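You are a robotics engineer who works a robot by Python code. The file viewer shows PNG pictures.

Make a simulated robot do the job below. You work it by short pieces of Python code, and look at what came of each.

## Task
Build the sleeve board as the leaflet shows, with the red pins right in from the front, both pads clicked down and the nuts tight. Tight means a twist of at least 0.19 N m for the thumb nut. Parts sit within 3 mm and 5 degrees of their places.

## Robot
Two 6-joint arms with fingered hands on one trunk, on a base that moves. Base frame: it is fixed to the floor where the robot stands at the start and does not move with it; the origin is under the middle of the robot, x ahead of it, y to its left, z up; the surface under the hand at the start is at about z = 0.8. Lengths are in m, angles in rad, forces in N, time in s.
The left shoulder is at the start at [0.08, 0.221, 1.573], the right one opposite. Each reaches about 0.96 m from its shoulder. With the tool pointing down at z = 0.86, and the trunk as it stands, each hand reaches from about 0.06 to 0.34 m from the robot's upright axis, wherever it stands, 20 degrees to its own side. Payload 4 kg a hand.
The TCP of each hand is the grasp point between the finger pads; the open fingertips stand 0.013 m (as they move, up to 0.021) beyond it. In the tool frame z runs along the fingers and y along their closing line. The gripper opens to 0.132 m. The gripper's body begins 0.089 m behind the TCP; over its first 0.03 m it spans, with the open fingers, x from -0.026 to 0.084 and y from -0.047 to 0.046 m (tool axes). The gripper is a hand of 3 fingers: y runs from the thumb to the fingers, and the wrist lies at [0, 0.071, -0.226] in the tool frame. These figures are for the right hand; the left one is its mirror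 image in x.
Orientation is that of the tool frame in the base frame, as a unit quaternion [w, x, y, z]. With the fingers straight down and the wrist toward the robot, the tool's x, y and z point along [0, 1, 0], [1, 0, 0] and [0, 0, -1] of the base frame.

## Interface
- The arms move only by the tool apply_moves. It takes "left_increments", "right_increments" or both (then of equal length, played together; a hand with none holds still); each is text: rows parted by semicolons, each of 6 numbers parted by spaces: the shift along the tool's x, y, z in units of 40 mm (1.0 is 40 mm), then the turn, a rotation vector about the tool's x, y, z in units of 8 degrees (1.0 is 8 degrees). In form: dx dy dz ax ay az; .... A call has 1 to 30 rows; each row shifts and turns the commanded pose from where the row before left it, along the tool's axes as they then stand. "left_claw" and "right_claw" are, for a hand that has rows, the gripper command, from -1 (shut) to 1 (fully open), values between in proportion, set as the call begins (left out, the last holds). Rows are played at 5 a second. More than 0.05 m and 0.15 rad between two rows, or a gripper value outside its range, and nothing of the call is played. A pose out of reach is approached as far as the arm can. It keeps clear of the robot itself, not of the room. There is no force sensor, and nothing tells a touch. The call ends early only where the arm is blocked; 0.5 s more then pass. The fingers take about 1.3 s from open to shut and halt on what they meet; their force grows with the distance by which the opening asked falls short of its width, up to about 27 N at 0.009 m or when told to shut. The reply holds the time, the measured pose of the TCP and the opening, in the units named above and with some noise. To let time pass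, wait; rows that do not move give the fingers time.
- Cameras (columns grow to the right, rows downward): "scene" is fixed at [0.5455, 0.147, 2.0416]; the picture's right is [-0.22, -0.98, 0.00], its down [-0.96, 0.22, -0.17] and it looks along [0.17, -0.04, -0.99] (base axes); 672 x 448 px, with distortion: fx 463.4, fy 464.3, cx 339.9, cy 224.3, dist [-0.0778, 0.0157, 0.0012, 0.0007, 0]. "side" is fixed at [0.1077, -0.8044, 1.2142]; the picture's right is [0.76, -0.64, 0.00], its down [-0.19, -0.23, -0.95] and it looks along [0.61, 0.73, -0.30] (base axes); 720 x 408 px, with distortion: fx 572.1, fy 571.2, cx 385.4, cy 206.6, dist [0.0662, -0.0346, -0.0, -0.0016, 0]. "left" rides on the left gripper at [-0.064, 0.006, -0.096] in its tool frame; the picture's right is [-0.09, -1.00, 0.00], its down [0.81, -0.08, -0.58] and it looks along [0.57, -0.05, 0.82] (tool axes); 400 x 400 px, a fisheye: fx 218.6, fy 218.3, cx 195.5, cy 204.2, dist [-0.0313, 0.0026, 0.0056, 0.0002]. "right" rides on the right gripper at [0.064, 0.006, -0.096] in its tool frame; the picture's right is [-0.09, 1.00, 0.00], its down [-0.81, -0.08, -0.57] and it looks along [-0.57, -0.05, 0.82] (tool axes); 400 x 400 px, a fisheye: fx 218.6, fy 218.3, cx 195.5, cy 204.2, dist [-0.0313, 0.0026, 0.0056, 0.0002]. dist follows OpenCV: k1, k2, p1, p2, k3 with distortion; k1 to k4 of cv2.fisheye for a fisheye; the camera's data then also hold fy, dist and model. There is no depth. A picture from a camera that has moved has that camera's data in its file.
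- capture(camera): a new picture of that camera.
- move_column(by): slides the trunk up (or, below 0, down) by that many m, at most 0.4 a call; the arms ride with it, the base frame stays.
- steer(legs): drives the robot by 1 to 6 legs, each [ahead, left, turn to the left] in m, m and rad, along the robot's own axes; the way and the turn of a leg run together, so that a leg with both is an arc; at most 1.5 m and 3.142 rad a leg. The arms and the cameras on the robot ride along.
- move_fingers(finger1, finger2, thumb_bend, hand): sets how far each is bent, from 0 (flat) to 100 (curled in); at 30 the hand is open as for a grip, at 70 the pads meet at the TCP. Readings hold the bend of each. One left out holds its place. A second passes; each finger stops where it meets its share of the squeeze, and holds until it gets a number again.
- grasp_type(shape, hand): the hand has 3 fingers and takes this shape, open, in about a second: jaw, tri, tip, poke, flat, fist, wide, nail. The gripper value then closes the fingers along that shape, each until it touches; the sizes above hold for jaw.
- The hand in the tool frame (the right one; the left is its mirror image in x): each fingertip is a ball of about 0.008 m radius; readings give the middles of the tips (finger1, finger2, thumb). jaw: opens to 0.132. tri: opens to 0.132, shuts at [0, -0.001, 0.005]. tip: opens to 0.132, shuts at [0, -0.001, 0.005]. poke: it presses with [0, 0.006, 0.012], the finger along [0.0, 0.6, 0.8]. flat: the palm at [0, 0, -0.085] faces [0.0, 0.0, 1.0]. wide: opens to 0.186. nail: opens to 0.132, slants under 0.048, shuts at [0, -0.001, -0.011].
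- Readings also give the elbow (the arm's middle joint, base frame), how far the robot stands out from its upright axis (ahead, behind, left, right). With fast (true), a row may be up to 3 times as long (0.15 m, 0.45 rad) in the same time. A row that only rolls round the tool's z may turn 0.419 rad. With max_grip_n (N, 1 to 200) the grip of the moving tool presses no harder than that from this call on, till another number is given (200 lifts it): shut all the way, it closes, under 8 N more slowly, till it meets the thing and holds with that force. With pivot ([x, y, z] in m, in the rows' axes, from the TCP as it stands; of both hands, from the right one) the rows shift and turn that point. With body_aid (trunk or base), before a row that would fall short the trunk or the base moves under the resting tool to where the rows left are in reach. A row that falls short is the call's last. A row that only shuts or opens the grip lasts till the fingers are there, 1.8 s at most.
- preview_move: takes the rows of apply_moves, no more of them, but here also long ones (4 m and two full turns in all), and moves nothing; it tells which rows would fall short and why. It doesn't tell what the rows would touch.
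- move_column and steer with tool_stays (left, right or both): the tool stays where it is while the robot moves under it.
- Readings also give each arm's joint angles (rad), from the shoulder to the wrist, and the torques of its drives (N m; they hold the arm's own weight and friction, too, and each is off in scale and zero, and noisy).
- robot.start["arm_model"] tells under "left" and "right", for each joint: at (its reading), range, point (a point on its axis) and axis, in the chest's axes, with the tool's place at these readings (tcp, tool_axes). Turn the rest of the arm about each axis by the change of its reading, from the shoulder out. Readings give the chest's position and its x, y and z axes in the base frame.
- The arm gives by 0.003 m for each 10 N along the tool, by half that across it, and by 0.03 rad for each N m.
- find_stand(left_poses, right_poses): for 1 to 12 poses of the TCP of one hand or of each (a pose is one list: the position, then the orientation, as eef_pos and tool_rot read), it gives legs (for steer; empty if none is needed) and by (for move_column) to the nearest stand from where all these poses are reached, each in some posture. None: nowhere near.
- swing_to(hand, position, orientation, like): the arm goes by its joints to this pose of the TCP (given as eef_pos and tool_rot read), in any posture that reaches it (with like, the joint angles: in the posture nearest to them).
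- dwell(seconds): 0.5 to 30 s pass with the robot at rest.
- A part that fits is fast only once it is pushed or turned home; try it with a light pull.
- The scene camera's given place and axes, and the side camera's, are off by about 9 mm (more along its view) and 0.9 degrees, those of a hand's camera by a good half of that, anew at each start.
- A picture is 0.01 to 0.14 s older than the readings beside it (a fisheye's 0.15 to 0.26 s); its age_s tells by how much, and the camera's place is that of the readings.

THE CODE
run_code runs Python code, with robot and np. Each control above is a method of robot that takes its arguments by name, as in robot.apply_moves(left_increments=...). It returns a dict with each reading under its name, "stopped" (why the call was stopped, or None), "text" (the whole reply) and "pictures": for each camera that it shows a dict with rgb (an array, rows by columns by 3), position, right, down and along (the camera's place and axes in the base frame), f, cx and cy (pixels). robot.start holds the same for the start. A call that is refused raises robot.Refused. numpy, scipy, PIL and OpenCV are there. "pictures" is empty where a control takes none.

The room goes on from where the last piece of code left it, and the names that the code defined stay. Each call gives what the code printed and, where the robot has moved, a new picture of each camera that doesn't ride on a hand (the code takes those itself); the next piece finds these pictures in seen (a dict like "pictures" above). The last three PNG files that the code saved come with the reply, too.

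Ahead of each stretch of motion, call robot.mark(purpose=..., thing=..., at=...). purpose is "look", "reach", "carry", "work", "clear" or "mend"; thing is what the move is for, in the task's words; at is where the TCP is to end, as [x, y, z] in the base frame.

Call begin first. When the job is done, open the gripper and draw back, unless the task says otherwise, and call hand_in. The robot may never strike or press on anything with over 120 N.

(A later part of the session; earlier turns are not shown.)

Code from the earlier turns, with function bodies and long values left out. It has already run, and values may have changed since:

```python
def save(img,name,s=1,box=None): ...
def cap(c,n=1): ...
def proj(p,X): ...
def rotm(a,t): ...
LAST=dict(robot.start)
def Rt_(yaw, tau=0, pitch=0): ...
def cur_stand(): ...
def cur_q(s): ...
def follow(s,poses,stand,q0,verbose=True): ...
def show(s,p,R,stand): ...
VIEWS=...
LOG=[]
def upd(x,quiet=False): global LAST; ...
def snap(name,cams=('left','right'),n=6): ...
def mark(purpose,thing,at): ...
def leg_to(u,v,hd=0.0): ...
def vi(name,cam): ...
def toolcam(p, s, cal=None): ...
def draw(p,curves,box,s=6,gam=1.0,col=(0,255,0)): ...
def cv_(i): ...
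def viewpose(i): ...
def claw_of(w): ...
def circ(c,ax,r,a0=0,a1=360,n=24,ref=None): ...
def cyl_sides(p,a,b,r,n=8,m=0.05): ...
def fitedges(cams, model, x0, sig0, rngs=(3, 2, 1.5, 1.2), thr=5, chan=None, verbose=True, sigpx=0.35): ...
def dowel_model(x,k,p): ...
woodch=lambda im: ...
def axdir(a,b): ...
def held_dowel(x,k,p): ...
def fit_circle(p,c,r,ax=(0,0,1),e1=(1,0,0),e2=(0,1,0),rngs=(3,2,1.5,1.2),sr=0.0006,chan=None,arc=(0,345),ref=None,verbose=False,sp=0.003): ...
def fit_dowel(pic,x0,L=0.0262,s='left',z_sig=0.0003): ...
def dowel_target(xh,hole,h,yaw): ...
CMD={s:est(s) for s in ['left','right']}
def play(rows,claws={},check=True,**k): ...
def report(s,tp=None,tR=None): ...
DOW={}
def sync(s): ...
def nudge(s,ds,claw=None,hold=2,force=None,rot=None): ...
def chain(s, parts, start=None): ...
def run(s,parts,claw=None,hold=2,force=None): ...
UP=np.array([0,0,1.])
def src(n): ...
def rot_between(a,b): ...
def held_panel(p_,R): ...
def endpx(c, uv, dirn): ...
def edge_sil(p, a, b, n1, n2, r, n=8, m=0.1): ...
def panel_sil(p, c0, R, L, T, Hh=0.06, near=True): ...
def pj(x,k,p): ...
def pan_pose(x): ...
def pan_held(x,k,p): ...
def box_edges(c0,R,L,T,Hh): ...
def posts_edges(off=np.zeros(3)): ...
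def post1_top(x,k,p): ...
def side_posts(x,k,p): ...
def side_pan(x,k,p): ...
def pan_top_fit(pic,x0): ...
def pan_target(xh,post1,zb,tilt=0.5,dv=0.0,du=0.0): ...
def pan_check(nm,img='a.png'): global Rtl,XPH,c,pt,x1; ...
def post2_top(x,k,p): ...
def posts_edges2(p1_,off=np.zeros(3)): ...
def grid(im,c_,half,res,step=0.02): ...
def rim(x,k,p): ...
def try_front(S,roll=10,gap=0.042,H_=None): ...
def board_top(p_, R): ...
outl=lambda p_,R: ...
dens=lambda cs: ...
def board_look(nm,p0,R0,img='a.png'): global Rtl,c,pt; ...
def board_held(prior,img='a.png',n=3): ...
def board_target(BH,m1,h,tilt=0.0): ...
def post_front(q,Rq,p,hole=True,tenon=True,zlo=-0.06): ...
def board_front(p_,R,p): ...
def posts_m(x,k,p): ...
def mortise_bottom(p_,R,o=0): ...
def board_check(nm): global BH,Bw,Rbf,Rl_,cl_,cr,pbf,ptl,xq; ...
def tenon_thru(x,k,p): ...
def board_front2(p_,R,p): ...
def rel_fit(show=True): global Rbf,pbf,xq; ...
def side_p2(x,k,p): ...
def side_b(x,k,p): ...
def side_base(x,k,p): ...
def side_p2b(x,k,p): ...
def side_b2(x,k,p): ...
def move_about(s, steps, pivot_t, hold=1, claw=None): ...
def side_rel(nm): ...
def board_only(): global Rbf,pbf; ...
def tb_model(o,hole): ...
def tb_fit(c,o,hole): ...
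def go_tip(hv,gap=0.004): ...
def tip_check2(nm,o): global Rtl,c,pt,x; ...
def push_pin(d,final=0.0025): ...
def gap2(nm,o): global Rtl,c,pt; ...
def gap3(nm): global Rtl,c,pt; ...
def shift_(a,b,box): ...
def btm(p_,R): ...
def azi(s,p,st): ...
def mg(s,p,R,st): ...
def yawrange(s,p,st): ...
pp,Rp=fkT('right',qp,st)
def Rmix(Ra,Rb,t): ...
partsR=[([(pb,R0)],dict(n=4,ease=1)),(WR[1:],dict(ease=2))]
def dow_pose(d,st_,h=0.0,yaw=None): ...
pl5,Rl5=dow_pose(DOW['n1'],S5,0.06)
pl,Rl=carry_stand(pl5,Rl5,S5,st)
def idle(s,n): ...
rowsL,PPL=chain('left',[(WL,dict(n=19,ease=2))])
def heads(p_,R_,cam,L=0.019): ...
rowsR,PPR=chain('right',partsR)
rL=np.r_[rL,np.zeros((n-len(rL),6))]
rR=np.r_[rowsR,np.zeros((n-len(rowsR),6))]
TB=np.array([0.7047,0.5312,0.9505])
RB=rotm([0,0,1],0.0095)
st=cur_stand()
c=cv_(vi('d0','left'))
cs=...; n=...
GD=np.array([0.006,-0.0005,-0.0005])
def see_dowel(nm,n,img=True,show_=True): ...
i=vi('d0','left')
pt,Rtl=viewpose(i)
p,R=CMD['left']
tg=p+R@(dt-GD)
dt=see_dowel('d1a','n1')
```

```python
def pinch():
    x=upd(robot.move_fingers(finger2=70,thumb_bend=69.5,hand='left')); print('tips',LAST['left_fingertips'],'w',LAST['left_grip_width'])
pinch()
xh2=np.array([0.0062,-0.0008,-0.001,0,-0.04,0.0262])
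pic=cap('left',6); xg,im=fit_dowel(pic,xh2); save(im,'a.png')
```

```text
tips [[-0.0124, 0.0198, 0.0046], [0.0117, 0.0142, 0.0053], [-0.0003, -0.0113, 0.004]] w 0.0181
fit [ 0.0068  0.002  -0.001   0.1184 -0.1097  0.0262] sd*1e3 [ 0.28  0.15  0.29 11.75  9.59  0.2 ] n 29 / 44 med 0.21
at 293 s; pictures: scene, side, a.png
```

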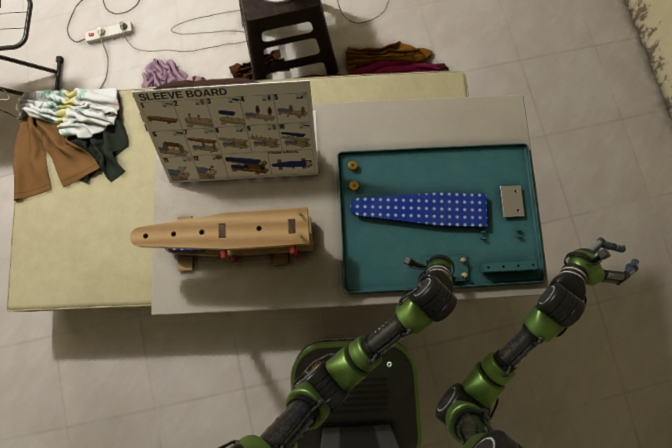

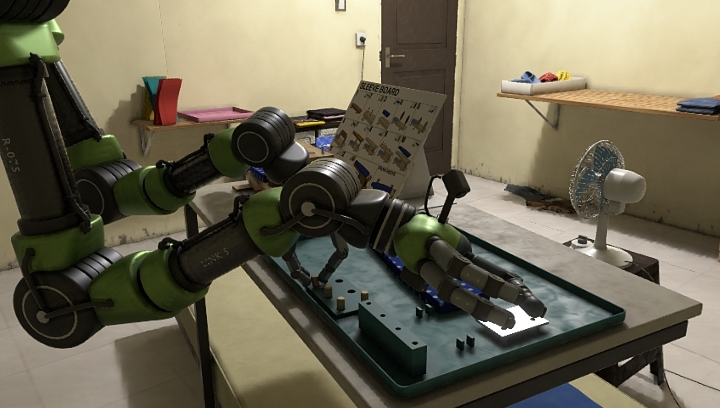

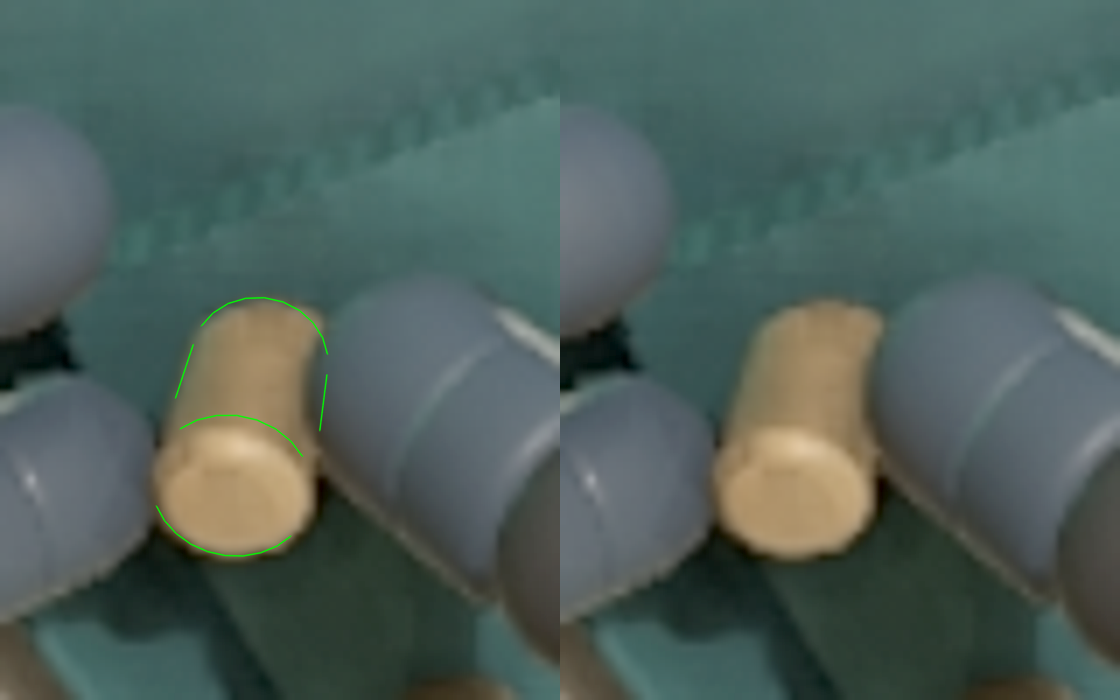

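```python
x=robot.capture(camera='left'); print({k:v for k,v in x.items() if k not in('pictures','text') and ('left' in k or k=='clock')})
for l in LOG:
    t=l.get('left_fingertips')
    if t and abs(t[0][1]-t[1][1])>0.003 and l['clock']<200: print(l['clock'],t,l.get('left_grip_width'),[v for k,v in l.items() if 'bend' in k and 'left' in k])
```

```text
{}
22.3 [[-0.0117, 0.0254, 0.0054], [0.0124, -0.0015, 0.0016], [-0.0001, -0.0094, 0.0052]] 0.0218 [[59.0, 75.0, 70.0]]
23.3 [[-0.0121, 0.0309, 0.0052], [0.0124, -0.0015, 0.0016], [0.0, -0.0089, 0.0038]] 0.0262 [[57.0, 75.0, 70.0]]
26.4 [[-0.0117, 0.0203, 0.0051], [0.012, 0.0098, 0.0059], [-0.0007, -0.0109, 0.0052]] 0.0185 [[63.0, 69.0, 69.0]]
27.9 [[-0.0117, 0.0203, 0.0051], [0.012, 0.0098, 0.0059], [-0.0005, -0.0112, 0.004]] 0.0183 [[63.0, 69.0, 69.0]]
31.4 [[-0.0117, 0.0203, 0.0051], [0.012, 0.0098, 0.0059], [-0.0005, -0.0112, 0.004]] 0.0183 [[63.0, 69.0, 69.0]]
33.2 [[-0.0117, 0.0203, 0.0051], [0.012, 0.0098, 0.0059], [-0.0005, -0.0112, 0.004]] 0.0182 [[63.0, 69.0, 69.0]]
34.6 [[-0.0117, 0.0203, 0.0051], [0.012, 0.0098, 0.0059], [-0.0005, -0.0112, 0.004]] 0.0182 [[63.0, 69.0, 69.0]]
35.1 [[-0.0117, 0.0203, 0.0051], [0.012, 0.0098, 0.0059], [-0.0005, -0.0112, 0.004]] 0.0182 [[63.0, 69.0, 69.0]]
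36.1 [[-0.0117, 0.0203, 0.0051], [0.012, 0.0098, 0.0059], [-0.0005, -0.0112, 0.004]] 0.0182 [[63.0, 69.0, 69.0]]
37.4 [[-0.0117, 0.0203, 0.0051], [0.0114, 0.0094, 0.0043], [0.0, -0.0114, 0.0055]] 0.0197 [[63.0, 70.0, 69.0]]
38.7 [[-0.0117, 0.0203, 0.0051], [0.0122, 0.0112, 0.0062], [0.0002, -0.0104, 0.0035]] 0.0177 [[63.0, 68.0, 70.0]]
39.7 [[-0.0117, 0.0203, 0.0051], [0.0122, 0.0108, 0.0061], [0.0, -0.0116, 0.003]] 0.0182 [[63.0, 68.0, 68.0]]
40.2 [[-0.0117, 0.0203, 0.0051], [0.0122, 0.0108, 0.0061], [0.0, -0.0116, 0.003]] 0.0185 [[63.0, 68.0, 68.0]]
52.6 [[-0.0117, 0.0203, 0.0051], [0.0126, 0.0109, 0.0065], [-0.0004, -0.0117, 0.0048]] 0.0191 [[63.0, 69.0, 69.0]]
57.7 [[-0.0117, 0.0203, 0.0051], [0.0126, 0.0104, 0.0045], [-0.0001, -0.0112, 0.0038]] 0.0186 [[63.0, 69.0, 69.0]]
59.7 [[-0.0117, 0.0203, 0.0051], [0.0123, 0.0106, 0.0079], [-0.0001, -0.0112, 0.0038]] 0.0184 [[63.0, 68.0, 69.0]]
60.9 [[-0.0117, 0.0203, 0.0051], [0.0123, 0.0075, 0.0051], [-0.0007, -0.0136, 0.006]] 0.0209 [[63.0, 70.0, 69.0]]
61.7 [[-0.0117, 0.0203, 0.0051], [0.012, 0.0095, 0.0072], [0.0006, -0.013, 0.0057]] 0.0206 [[63.0, 68.0, 69.0]]
68.5 [[-0.0117, 0.0203, 0.0051], [0.013, 0.0088, 0.0046], [0.0001, -0.0133, 0.0042]] 0.02 [[63.0, 69.0, 68.0]]
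69.4 [[-0.0117, 0.0203, 0.0051], [0.0127, 0.0084, 0.0059], [0.0001, -0.0133, 0.0042]] 0.0196 [[63.0, 69.0, 68.0]]
70.0 [[-0.0117, 0.0203, 0.0051], [0.0127, 0.0084, 0.0059], [0.0001, -0.0133, 0.0042]] 0.0195 [[63.0, 69.0, 68.0]]
at 293 s; pictures: none, as the robot has not moved
```

```python
print(x['text'][:600]); print(LOG[-1]['clock'],LOG[-2]['clock'],LOG[-1]['text'][:1500])
pic=cap('left',6); xg2,im=fit_dowel(pic,xh2); save(im,'a.png')
```

```text
taken
293.4 292.6 clock: 293.4
left_eef_pos: [0.5695, -0.0806, 0.8289]
left_tool_rot: [0.002, -0.423, 0.906, 0.0]
left_grip_width: 0.0181
left_shape: fingers
left_bend: [63.0, 65.0, 69.0]
left_fingertips: [[-0.0124, 0.0198, 0.0046], [0.0117, 0.0142, 0.0053], [-0.0003, -0.0113, 0.004]]
left_joint angles: [-0.915, 0.356, 0.0, 1.691, -0.258, -1.393, -2.786]
left_joint torques: [-0.63, 18.06, -0.44, 7.64, -0.22, 0.45, -0.15]
left_elbow: [0.3672, 0.2527, 0.9333]
right_eef_pos: [0.5009, -0.5236, 0.9747]
right_tool_rot: [0.531, 0.629, -0.438, 0.361]
right_grip_width: 0.0256
right_shape: jaw
right_bend: [62.0, 62.0, 62.0]
right_fingertips: [[0.0119, 0.0213, 0.0044], [-0.0115, 0.0216, 0.0064], [0.0001, -0.0216, 0.0047]]
right_joint angles: [0.696, 0.0, 0.0, 2.115, -0.007, -0.911, 1.405]
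right_joint torques: [-0.22, 12.11, -1.27, 6.6, 0.23, 1.1, -0.24]
right_elbow: [0.2331, -0.0628, 0.8939]
trunk travel left (down, up): [-0.523, 0.317]
robot x, y, heading: [0.1744, 0.1949, -0.181]
stands out: [0.508, 0.29, 0.319, 0.673]
chest position: [0.1747, 0.1937, 1.2706]
chest axes: [[0.9838, -0.1791, -0.0017], [0.1791, 0.9838, 0.0015], [0.0014, -0.0018, 1.0]]
fit [ 0.0069  0.0018 -0.0009  0.1236 -0.0984  0.0262] sd*1e3 [ 0.27  0.14  0.29 10.58  8.67  0.2 ] n 29 / 44 med 0.18
at 293 s; pictures: a.png
```

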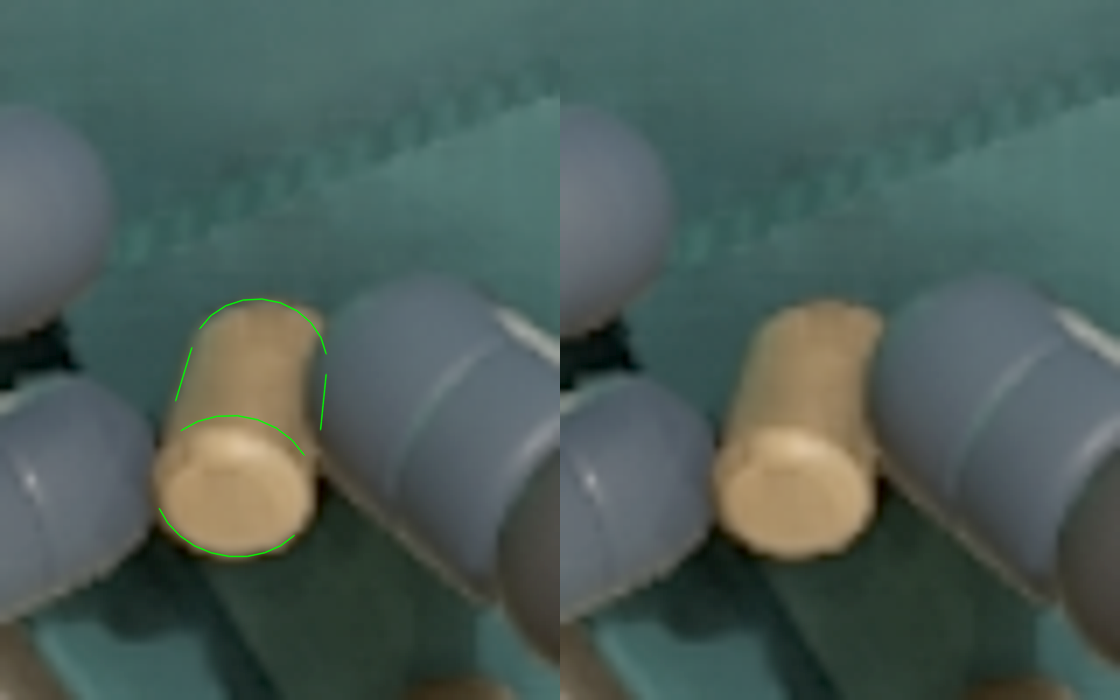

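```python
upd(robot.move_fingers(finger2=70,hand='left')); print('tips',LAST['left_fingertips'],'w',LAST['left_grip_width'],LAST['left_bend'])
pic=cap('left',6); xg,im=fit_dowel(pic,xh2); save(im,'a.png')
```

```text
tips [[-0.0124, 0.0198, 0.0046], [0.0125, 0.0094, 0.0065], [-0.0003, -0.0122, 0.0039]] w 0.0188 [63.0, 69.0, 69.0]
fit [ 0.0078 -0.0023 -0.0008  0.0689 -0.0339  0.0261] sd*1e3 [ 0.23  0.13  0.28 10.73  8.18  0.2 ] n 34 / 44 med 0.52
at 295 s; pictures: scene, side, a.png
```

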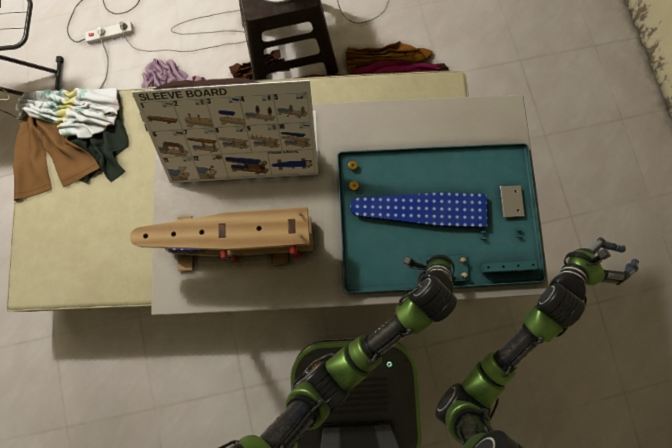

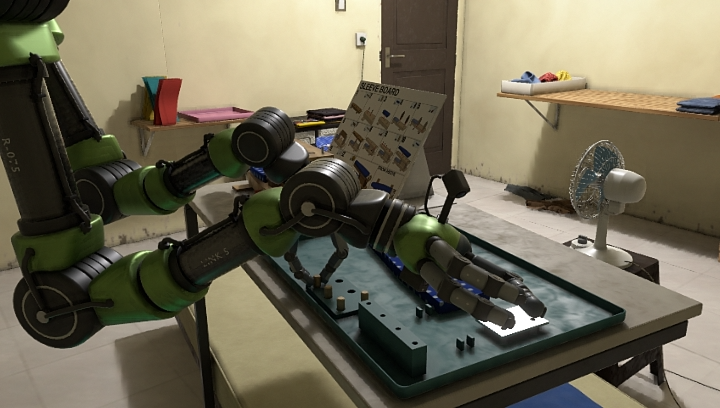

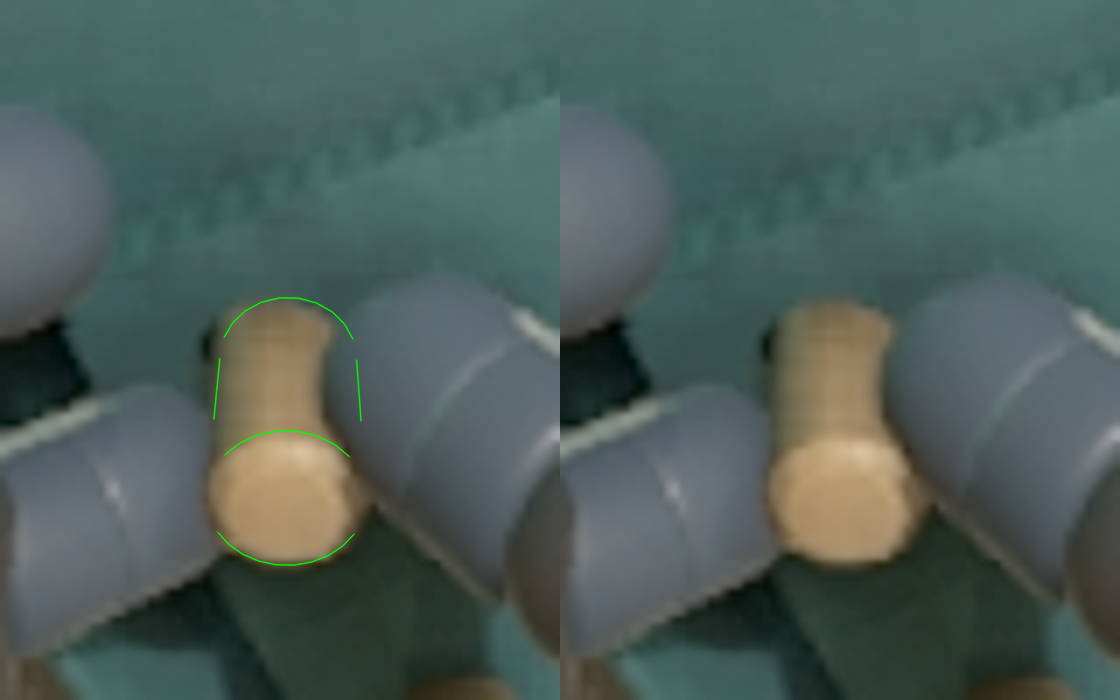

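```python
HV=dict(h1=0.19,h2=0.12,h3=0.05,h4=-0.09)
def hole(n): return TB+RB@np.array([0,HV[n],0])
def ywz(p,off=200): return azi('left',p,cur_stand())+off
def wp(u,v,z): return (np.array([u,v,z]),Rt_(ywz((u,v))))
def carry_dowel(hn,xh,h=0.012):
    p,R=CMD['left']; H_=hole(hn); tg,Rg=dowel_target(xh,H_,h,ywz(H_))
    W=[wp(0.5*(p[0]+0.72)+0.015,0.5*(p[1]+0.31)-0.01,0.955),wp(0.72,0.30,1.022)]
    if H_[1]>0.5: W+=[wp(0.725,H_[1]-0.09,1.022)]
    W+=[(tg+np.array([0.003,-0.008,0.016]),Rg),(tg,Rg)]
    parts=[([(p+np.array([0,0,0.022]),R)],dict(n=3,ease=0)),(W,dict(ease=2))]
    rows,PP=chain('left',parts); print(len(rows),follow('left',PP,cur_stand(),cur_q('left'),verbose=False))
    mark('carry','dowel',tg); run('left',parts,hold=2)
def btop(p_,R,skip=()):
    f=lambda a,b,z=0:p_+R@np.array([a,b,z]); return [circ(f(0,HV[n]),R[:,2],0.0065,0,345,20) for n in HV if n not in skip]
def look_hole(nm,hn,xh):
    snap(nm,('left',),n=8); i=vi(nm,'left'); c=cv_(i); pt,Rtl=viewpose(i)
    x,im=fit_dowel(VIEWS[i]['pic'],xh)
    hc,r=fit_circle(c,hole(hn),0.0065,rngs=(6,4,2,1.5),verbose=True)
    ax=axdir(x[3],x[4]); low=pt+Rtl@(x[:3]+ax*0.0265); print('hole',hc,r,'vs model',((hc-hole(hn))*1000).round(1),'dowel low - hole',((low-hc)*1000).round(2),'axis',(Rtl@ax).round(3))
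    cs=[circ(hc,UP,r)]+[pt+a@Rtl.T for a in held_dowel(x,0,toolcam(VIEWS[i]['pic'],'left'))]
    save(np.hstack([draw(c,cs,(140,100,260,240),6,0.7),draw(c,[],(140,100,260,240),6,0.7)]),'a.png'); save(draw(c,outl(TB,RB)+btop(TB,RB),(0,0,400,400),2,0.8),'b.png')
    return x,hc,pt,Rtl
xh=np.array([0.007,-0.0015,-0.0012,0.02,0.0,0.0262])
carry_dowel('h1',xh)
x,hc,pt,Rtl=look_hole('d1b','h1',xh)
```

```text
24 (array([ 0.4808,  0.5907,  1.8282, -0.2703, -1.7605, -2.8982]), np.float64(0.07822130511015724), np.float64(0.08227669421997583))
left t 300.6 p [0.6973 0.7247 0.9874] err mm [ 0.7  0.1 -1.1] deg [ 0.21  0.11 -0.07] | vs cmd [ 0.7  0.1 -1.1] [ 0.21  0.11 -0.07] w 0.0181 tips [[-0.0124, 0.0198, 0.0046], [0.0113, 0.0101, 0.0055], [-0.0004, -0.0112, 0.0039]] q [ 0.48  0.58  1.85 -0.27 -1.77 -2.9 ] tq [-0.53 19.68  6.72 -0.18  0.36 -0.07]
fit [ 0.0087 -0.0009 -0.0014 -0.0857 -0.065   0.0263] sd*1e3 [0.24 0.17 0.28 9.98 9.4  0.19] n 30 / 44 med 0.15
fit [-0.0007 -0.0002  0.0066] sd*1e3 [0.11 0.08 0.07] n 18 / 24 med 0.11
hole [0.7022 0.721  0.9505] 0.0065991072253215885 vs model [-0.7 -0.2  0. ] dowel low - hole [ 1.06  1.63 12.13] axis [-0.041  0.121 -0.992]
at 301 s; pictures: scene, side, a.png, b.png
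```

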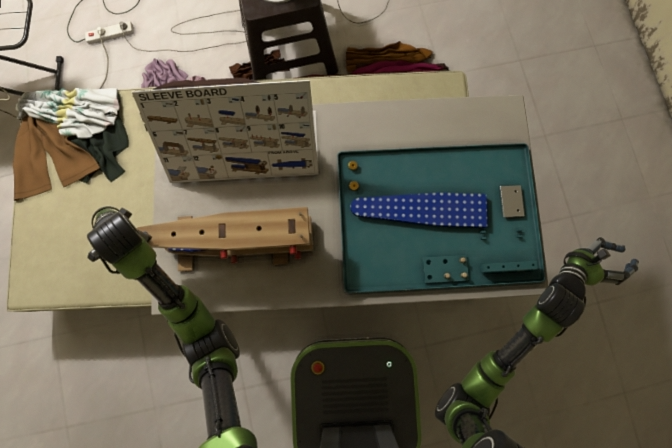

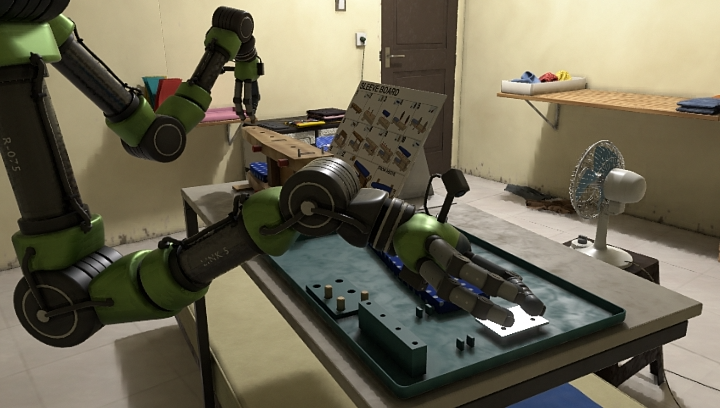

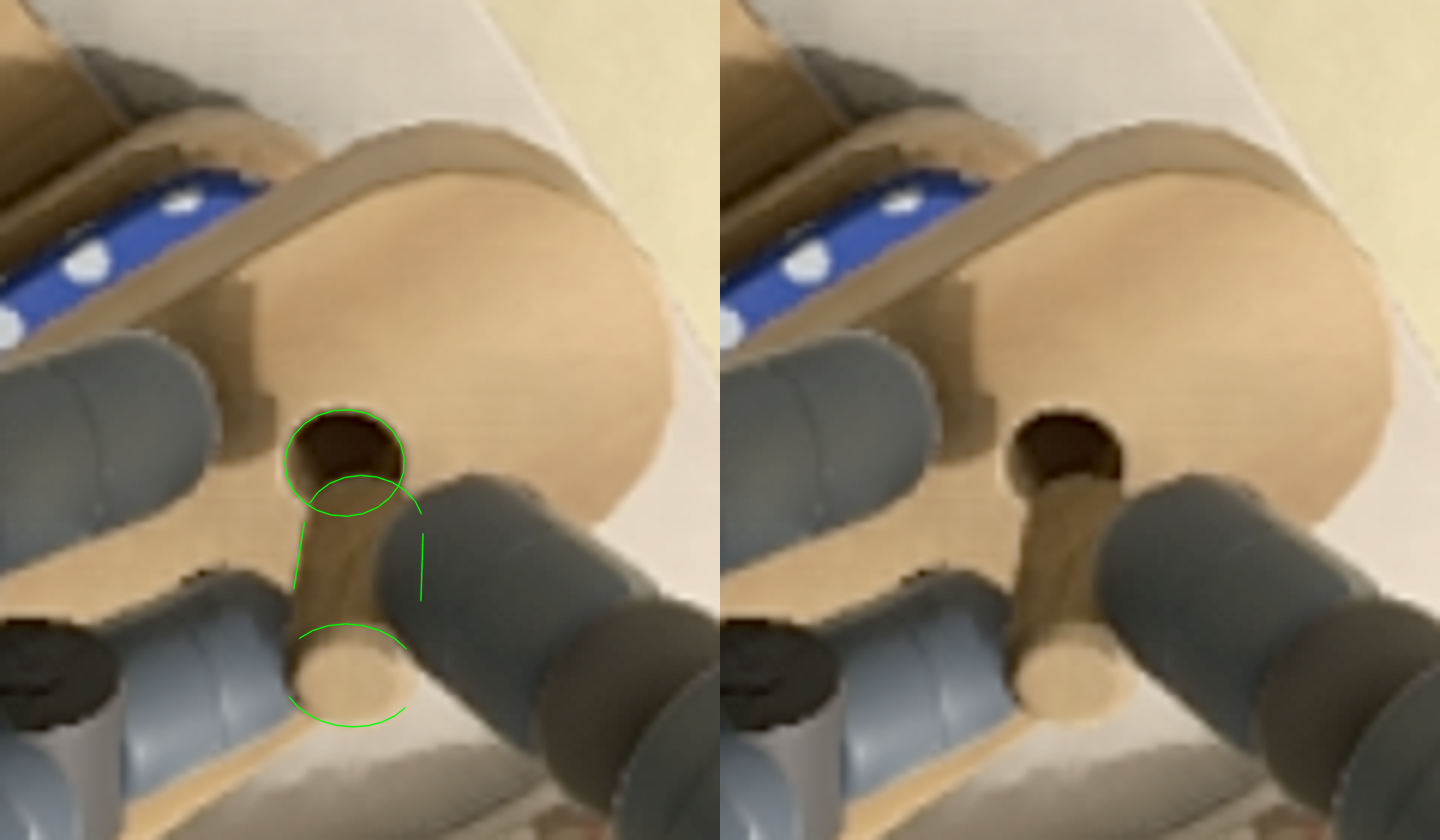

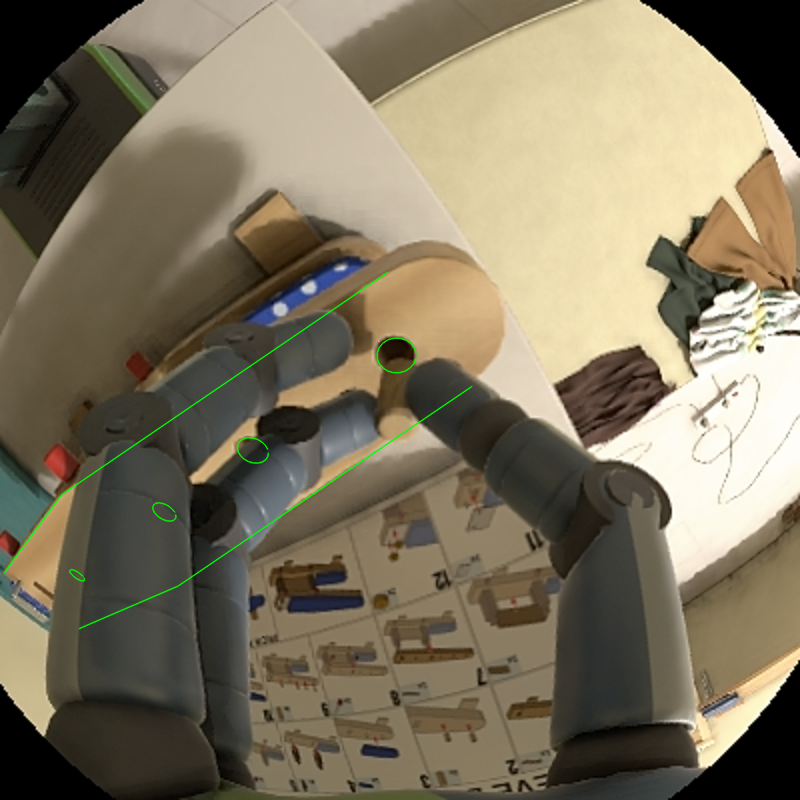

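```python
def aim(x,hc,pt,Rtl,h):
    ax=Rtl@axdir(x[3],x[4]); dR=rot_between(ax,np.array([0,0,-1.])); Rn=dR@Rtl
    pn=hc+np.array([0,0,h])-Rn@(x[:3]+axdir(x[3],x[4])*0.0265)
    p,R=CMD['left']; return p+(pn-pt),dR@R
tg,Rg=aim(x,hc,pt,Rtl,0.004); print(tg-CMD['left'][0]); show('left',tg,Rg,cur_stand())
run('left',[([(tg,Rg)],dict(n=3,ease=0))],hold=2)
x,hc,pt,Rtl=look_hole('d1c','h1',x)
```

```text
[-0.0021  0.0014 -0.0088]
left [0.6945 0.726  0.9796] [ 0.54  0.59  1.81 -0.13 -1.77 -2.84] m 0.16 B m -0.15 elb [0.42 0.56 0.98]
left t 301.7 p [0.6954 0.7253 0.9786] err mm [ 0.9 -0.7 -1.1] deg [ 0.08  0.24 -0.06] | vs cmd [ 0.9 -0.7 -1.1] [ 0.08  0.24 -0.06] w 0.018 tips [[-0.0124, 0.0198, 0.0046], [0.0113, 0.0101, 0.0055], [-0.0004, -0.0112, 0.0039]] q [ 0.54  0.58  1.83 -0.13 -1.79 -2.85] tq [-0.47 19.9   6.46  0.07  0.47 -0.14]
fit [ 0.0086 -0.0009 -0.0014 -0.0884 -0.0653  0.0263] sd*1e3 [0.23 0.17 0.28 9.75 9.52 0.19] n 29 / 44 med 0.17
fit [ 0.0001 -0.0002  0.0069] sd*1e3 [0.19 0.12 0.12] n 15 / 24 med 0.10
hole [0.703  0.721  0.9505] 0.006907648411272253 vs model [ 0.1 -0.2  0. ] dowel low - hole [-0.21 -0.48  4.19] axis [-0.002  0.    -1.   ]
at 302 s; pictures: scene, side, a.png, b.png
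```

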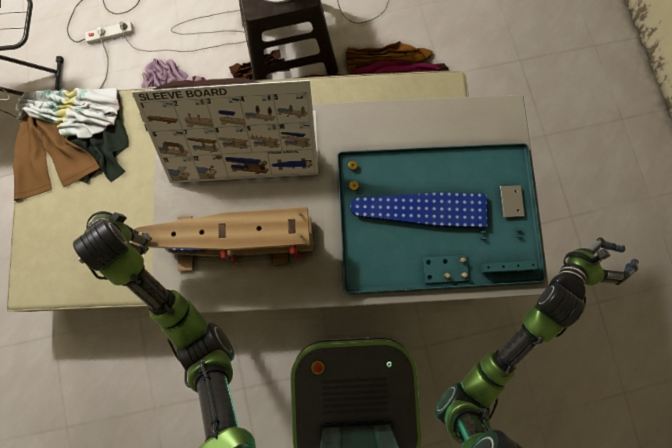

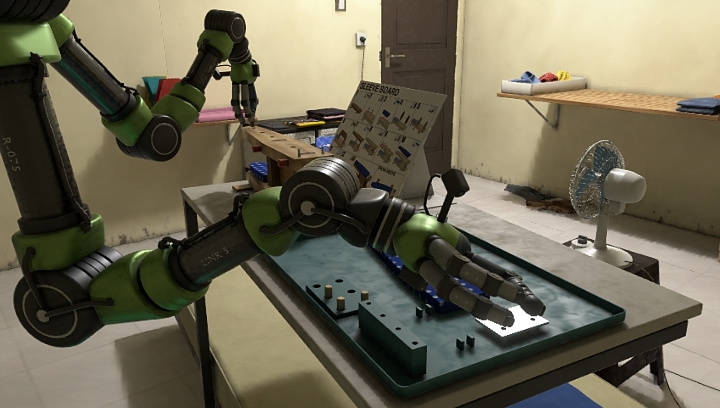

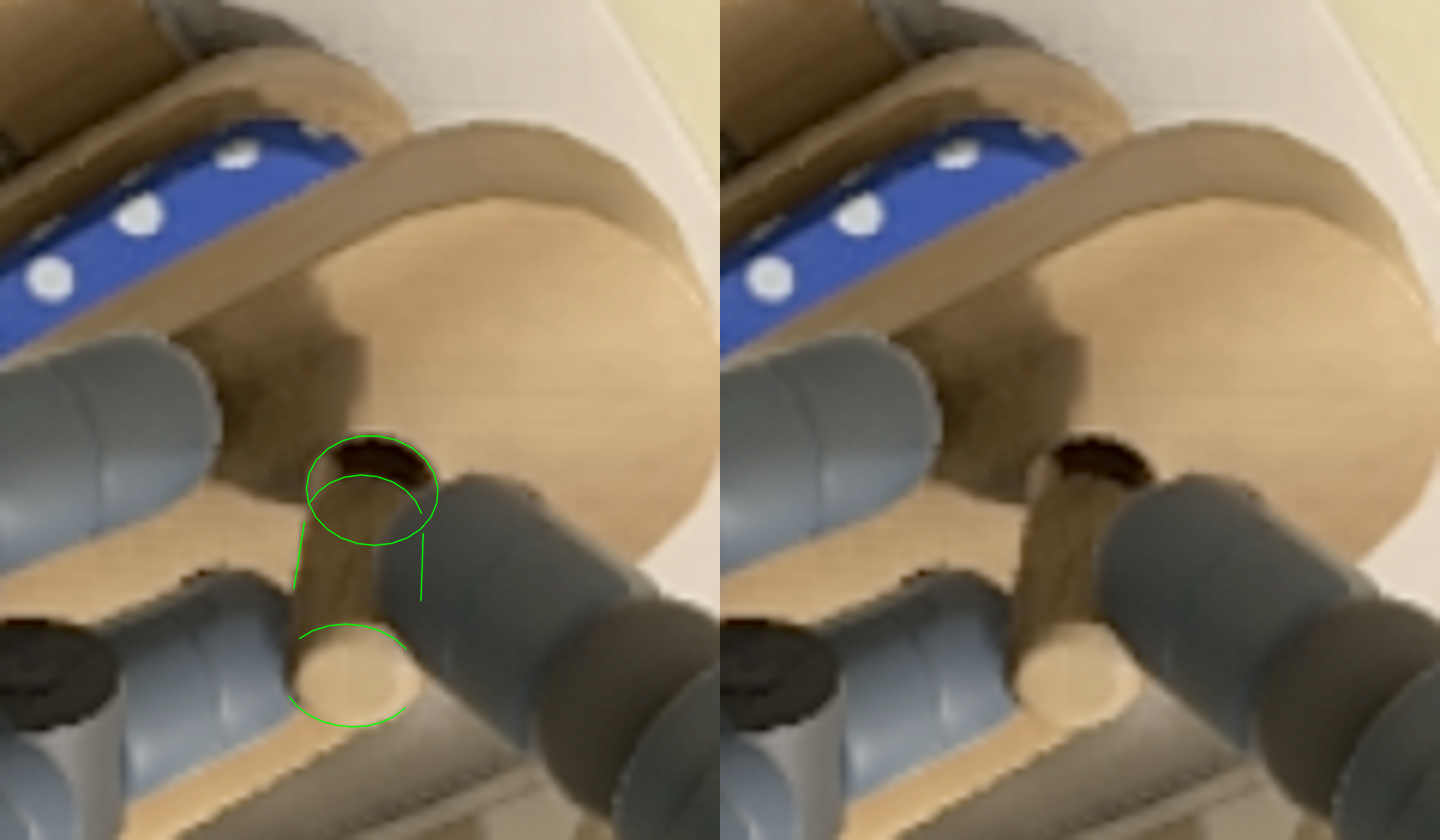

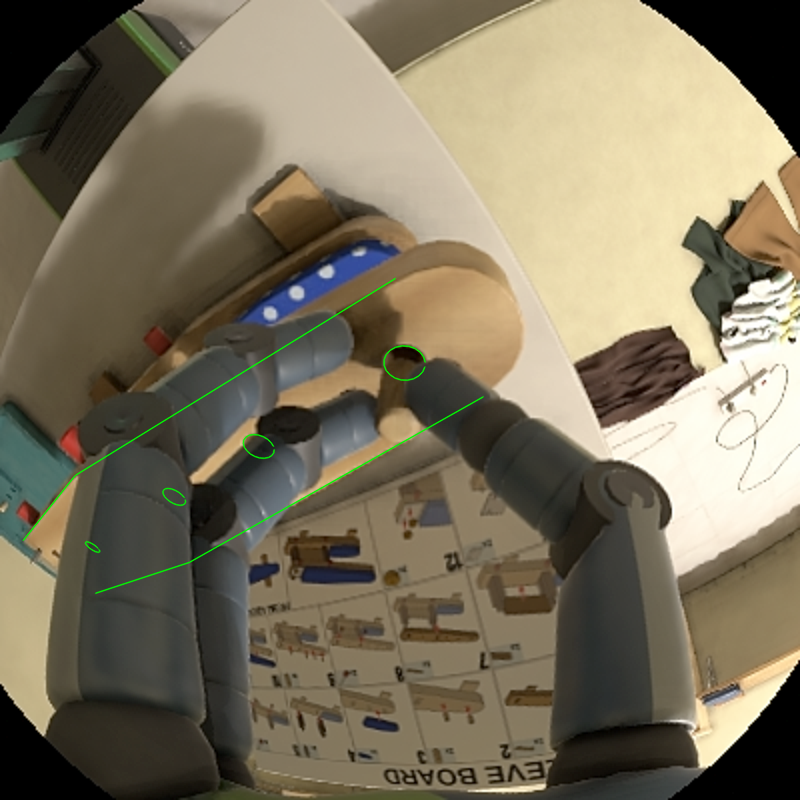

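```python
def sink(x,hc,pt,Rtl,depth=0.0108):
    low=pt+Rtl@(x[:3]+axdir(x[3],x[4])*0.0265); d=hc-low; h=-d[2]
    mark('carry','dowel',CMD['left'][0]+d-UP*depth)
    nudge('left',[[d[0],d[1],-(h-0.001)]]+[[0,0,-(depth+0.001)/4]]*4,hold=2)
def sunk(nm,x):
    snap(nm,('left',),n=6); i=vi(nm,'left'); pt,Rtl=viewpose(i)
    q=toolcam(VIEWS[i]['pic'],'left')
    m=lambda y,k,p:[circ(x[:3]+[y[0],y[1],0]+axdir(x[3],x[4])*0.0015,axdir(x[3],x[4]),0.006,120,240,10,ref=p['position']-x[:3]),circ(x[:3]+[y[0],y[1],0]+axdir(x[3],x[4])*0.0015,axdir(x[3],x[4]),0.006,-50,50,8,ref=p['position']-x[:3])]
    y=fitedges([q],m,[0,0],[0.002,0.002],chan=woodch,thr=2,verbose=False); print('top moved in hand',(y*1000).round(2),'top z above board',((pt+Rtl@x[:3])[2]-TB[2])*1000)
    save(np.hstack([draw(q,held_dowel(x,0,q),(140,120,260,240),6,0.7),draw(q,[],(140,120,260,240),6,0.7)]),'a.png')
sink(x,hc,pt,Rtl); sunk('d1d',x)
```

```text
left t 303.7 p [0.6941 0.7262 0.9663]  | vs cmd [-0.6 -0.2  1.6] [ 0.11  0.14 -0.07] w 0.0194 tips [[-0.0124, 0.0198, 0.0046], [0.011, 0.0094, 0.0047], [-0.0003, -0.0114, 0.0051]] q [ 0.55  0.56  1.83 -0.13 -1.76 -2.85] tq [-0.33 19.97  6.5   0.05  0.41 -0.28]
top moved in hand [-1.04 -1.1 ] top z above board 18.665519739627932
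at 304 s; pictures: scene, side, a.png
```

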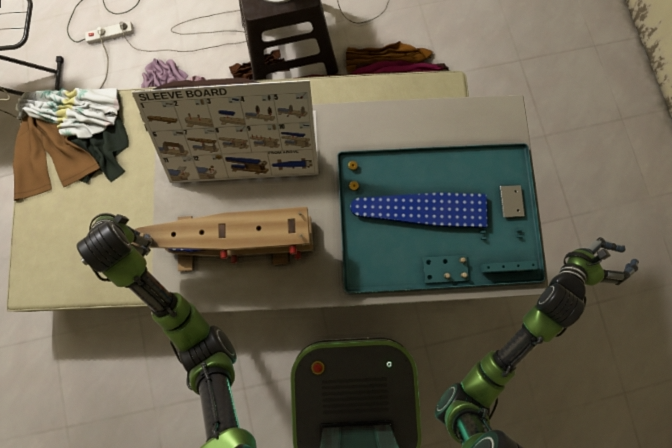

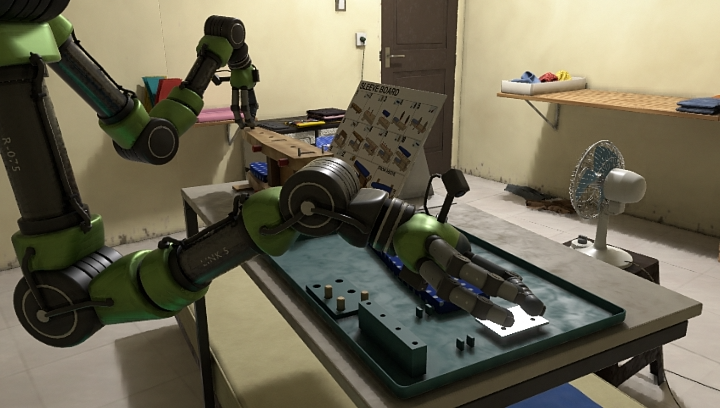

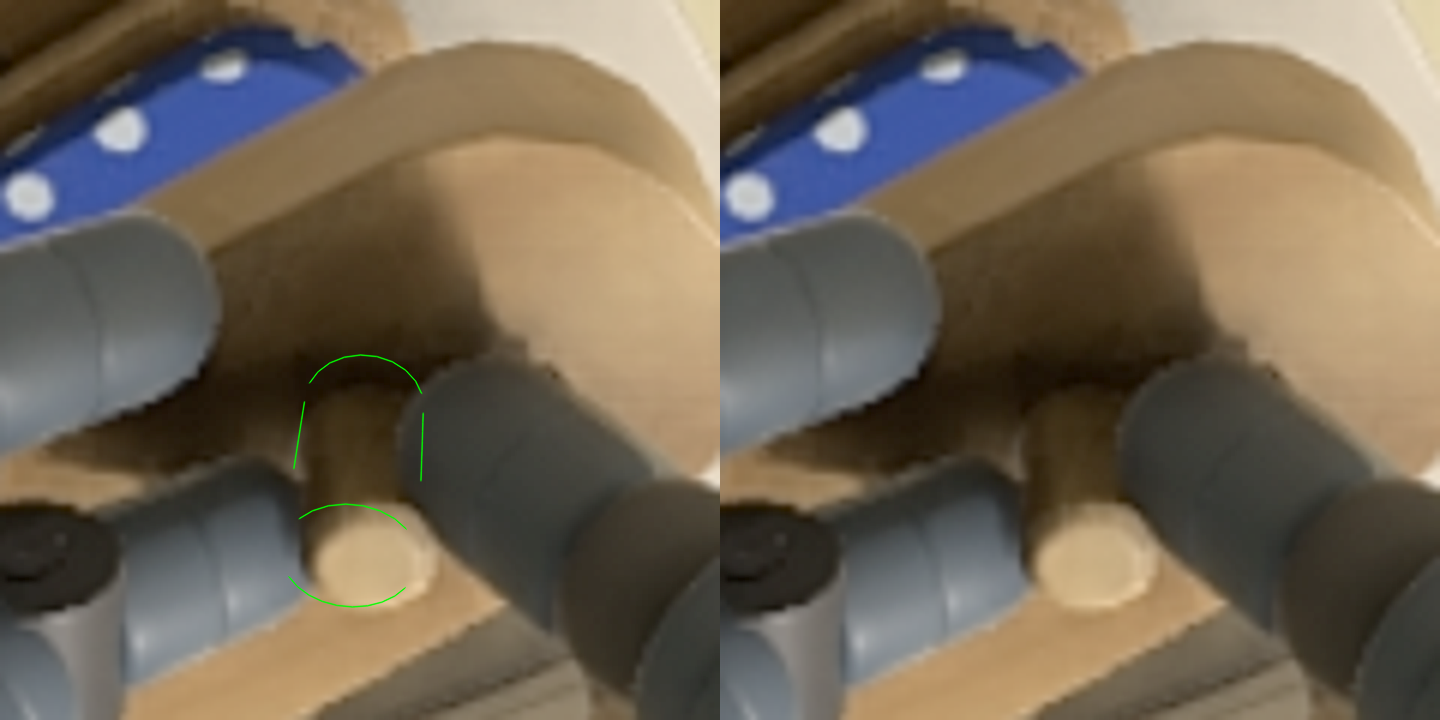

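```python
def let_go(nm,hn):
    mark('clear','dowel',CMD['left'][0])
    play({'left':np.zeros((3,6))},{'left':claw_of(0.024)}); report('left')
    snap(nm,('left',),n=8); i=vi(nm,'left'); c=cv_(i); pt,Rtl=viewpose(i); H_=hole(hn)
    def m(y,k,p):
        b=H_+[y[0],y[1],0]; top=b+[y[3],y[4],y[2]]; ax=(b-top)/np.linalg.norm(b-top); d=p['position']-top
        return cyl_sides(p,top+ax*0.002,b-ax*0.001,0.006,8)+[circ(top+ax*0.0015,ax,0.006,110,250,10,ref=d),circ(top+ax*0.0015,ax,0.006,-50,50,8,ref=d),circ(b,ax,0.006,-60,60,10,ref=d)]
    y=fitedges([c],m,[0,0,0.0155,0,0],[0.002,0.002,0.002,0.0004,0.0004],chan=woodch,thr=2,rngs=(4,3,2,1.5))
    save(np.hstack([draw(c,m(y,0,c),(140,120,260,240),6,0.6),draw(c,[],(140,120,260,240),6,0.6)]),'a.png'); return y
y=let_go('d1e','h1')
```

```text
left t 304.9 p [0.6941 0.7262 0.9664]  | vs cmd [-0.6 -0.3  1.7] [ 0.11  0.14 -0.07] w 0.0272 tips [[-0.012, 0.0228, 0.0061], [0.0122, 0.0202, 0.0041], [0.0001, -0.0231, 0.0042]] q [ 0.55  0.56  1.83 -0.13 -1.76 -2.85] tq [ 0.05 19.67  6.05  0.02  0.56 -0.16]
fit [-0.0009  0.0013  0.0149 -0.     -0.0004] sd*1e3 [0.15 0.15 0.31 0.25 0.23] n 36 / 44 med 0.21
at 305 s; pictures: scene, side, a.png
```

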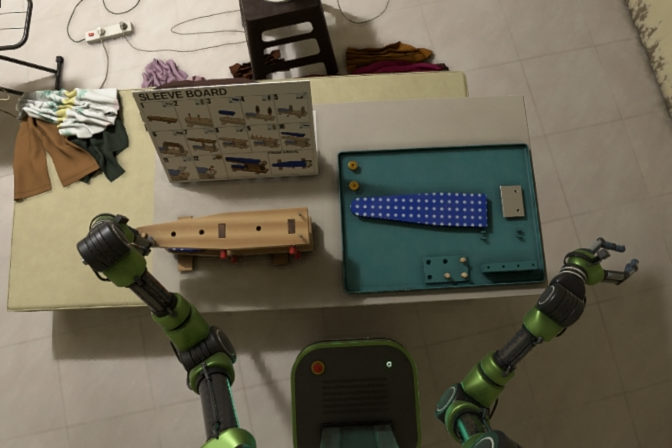

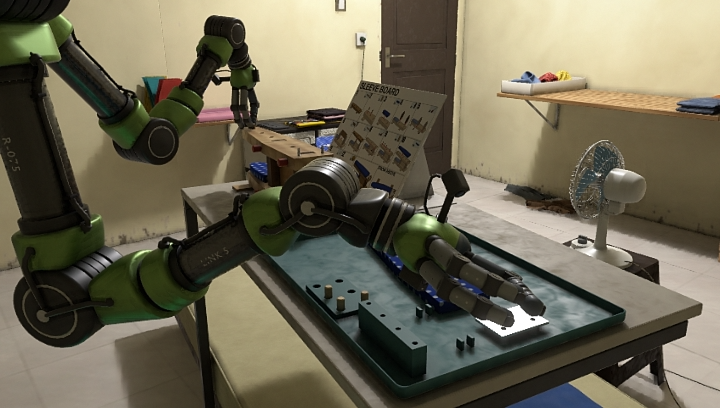

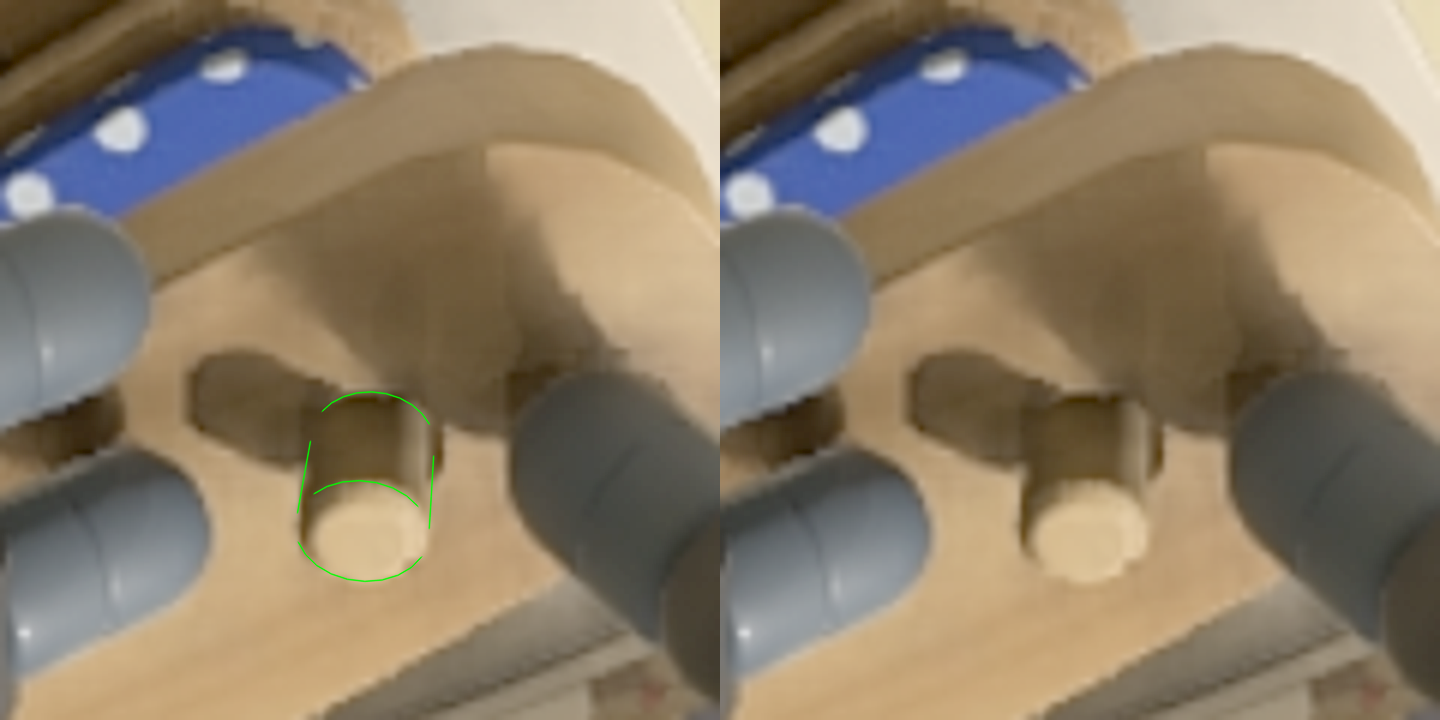

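```python
GD=np.array([0.0058,0.0002,-0.0005])
def fetch(n,h=0.022):
    p,R=CMD['left']; d=DOW[n]; Rg=Rt_(ywz(d)); tg=d-Rg@GD+np.array([0,0,h-0.001])
    W=[]
    if p[1]>0.5: W+=[wp(0.722,p[1]-0.07,1.008)]
    W+=[wp(0.718,0.31,1.003),wp(0.5*(d[0]+0.72)+0.012,0.5*(d[1]+0.31)-0.02,0.935),(tg+np.array([0.003,0.006,0.022]),Rg),(tg,Rg)]
    parts=[([(p+np.array([0,0,0.022]),R)],dict(n=2,ease=0)),(W,dict(ease=2))]
    rows,PP=chain('left',parts); print(len(rows),follow('left',PP,cur_stand(),cur_q('left'),verbose=False))
    mark('reach','dowel',tg-UP*h); run('left',parts,hold=2)
def down_to(dt,h=0.022):
    # the height is taken from the known top of the dowel; dt gives the side error
    p,R=CMD['left']; dz=h; off=dt-GD; off[0]-= (off[2]-dz)*(0.064+dt[0])/(0.096+dt[2])*0.5; off[2]=0.5*(off[2]+dz)
    tg=p+R@off; run('left',[([(tg,R)],dict(n=3,ease=0))],hold=2)
fetch('n2'); dt=see_dowel('d2a','n2')
```

```text
24 (array([-0.9494,  0.4717,  1.5621, -0.2454, -1.3811, -2.7919]), np.float64(0.08251992182894696), np.float64(0.09127245892826891))
left t 311.1 p [ 0.5776 -0.0265  0.8495] err mm [-0.1  0.  -0.7] deg [ 0.01  0.27 -0.04] | vs cmd [-0.1  0.  -0.7] [ 0.01  0.27 -0.04] w 0.0239 tips [[-0.0118, 0.02, 0.0045], [0.0122, 0.0202, 0.0041], [0.0002, -0.0212, 0.0038]] q [-0.96  0.47  1.58 -0.25 -1.4  -2.79] tq [-0.3  19.86  7.63 -0.05  0.59 -0.17]
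fit [ 0.5739 -0.0295  0.8298  0.0058  0.0178] sd*1e3 [0.1  0.17 0.3  0.05 0.32] n 36 / 36 med 0.12
dowel in tool [ 3.9  1.7 19.7]
at 311 s; pictures: scene, side, a.png
```

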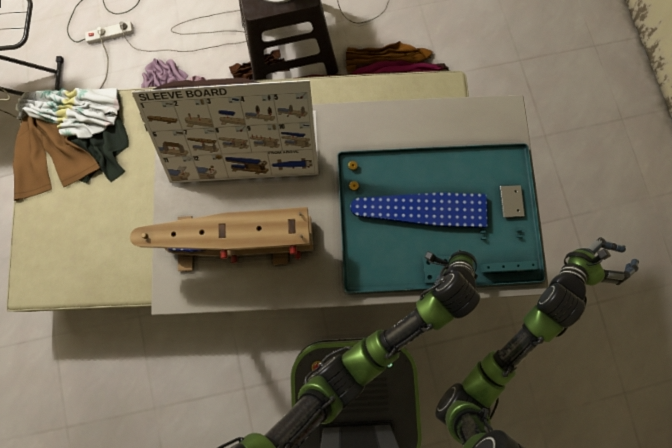

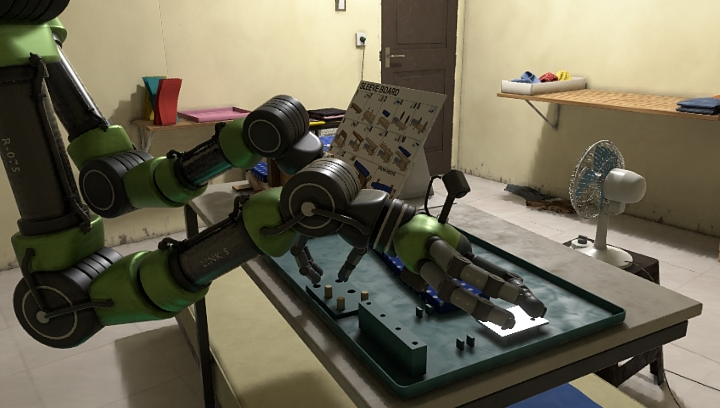

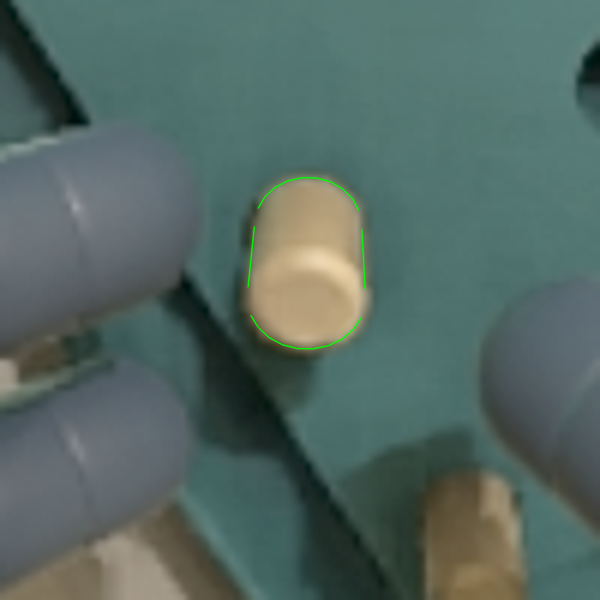

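```python
def down_to(dt,zexp=0.0205):
    p,R=CMD['left']; z=0.5*(dt[2]+zexp); d=dt.copy(); d[0]+=(z-dt[2])*(0.064+dt[0])/(0.096+dt[2]); d[2]=z
    tg=p+R@(d-GD-np.array([0,0,-0.0003])); run('left',[([(tg,R)],dict(n=3,ease=0))],hold=2)
down_to(dt); dt=see_dowel('d2b','n2')
```

```text
left t 312.1 p [ 0.5786 -0.0244  0.8299] err mm [ 1.3 -0.1  0.5] deg [ 0.05  0.29 -0.03] | vs cmd [ 1.3 -0.1  0.5] [ 0.05  0.29 -0.03] w 0.0239 tips [[-0.0118, 0.02, 0.0045], [0.0122, 0.0202, 0.0041], [0.0002, -0.0212, 0.0038]] q [-0.95  0.45  1.55 -0.25 -1.35 -2.78] tq [-0.73 19.98  7.82 -0.16  0.51 -0.21]
fit [ 0.5749 -0.0308  0.8298  0.0059  0.018 ] sd*1e3 [0.11 0.21 0.3  0.05 0.27] n 36 / 36 med 0.14
dowel in tool [ 7.3 -0.6  0.4]
at 312 s; pictures: scene, side, a.png
```

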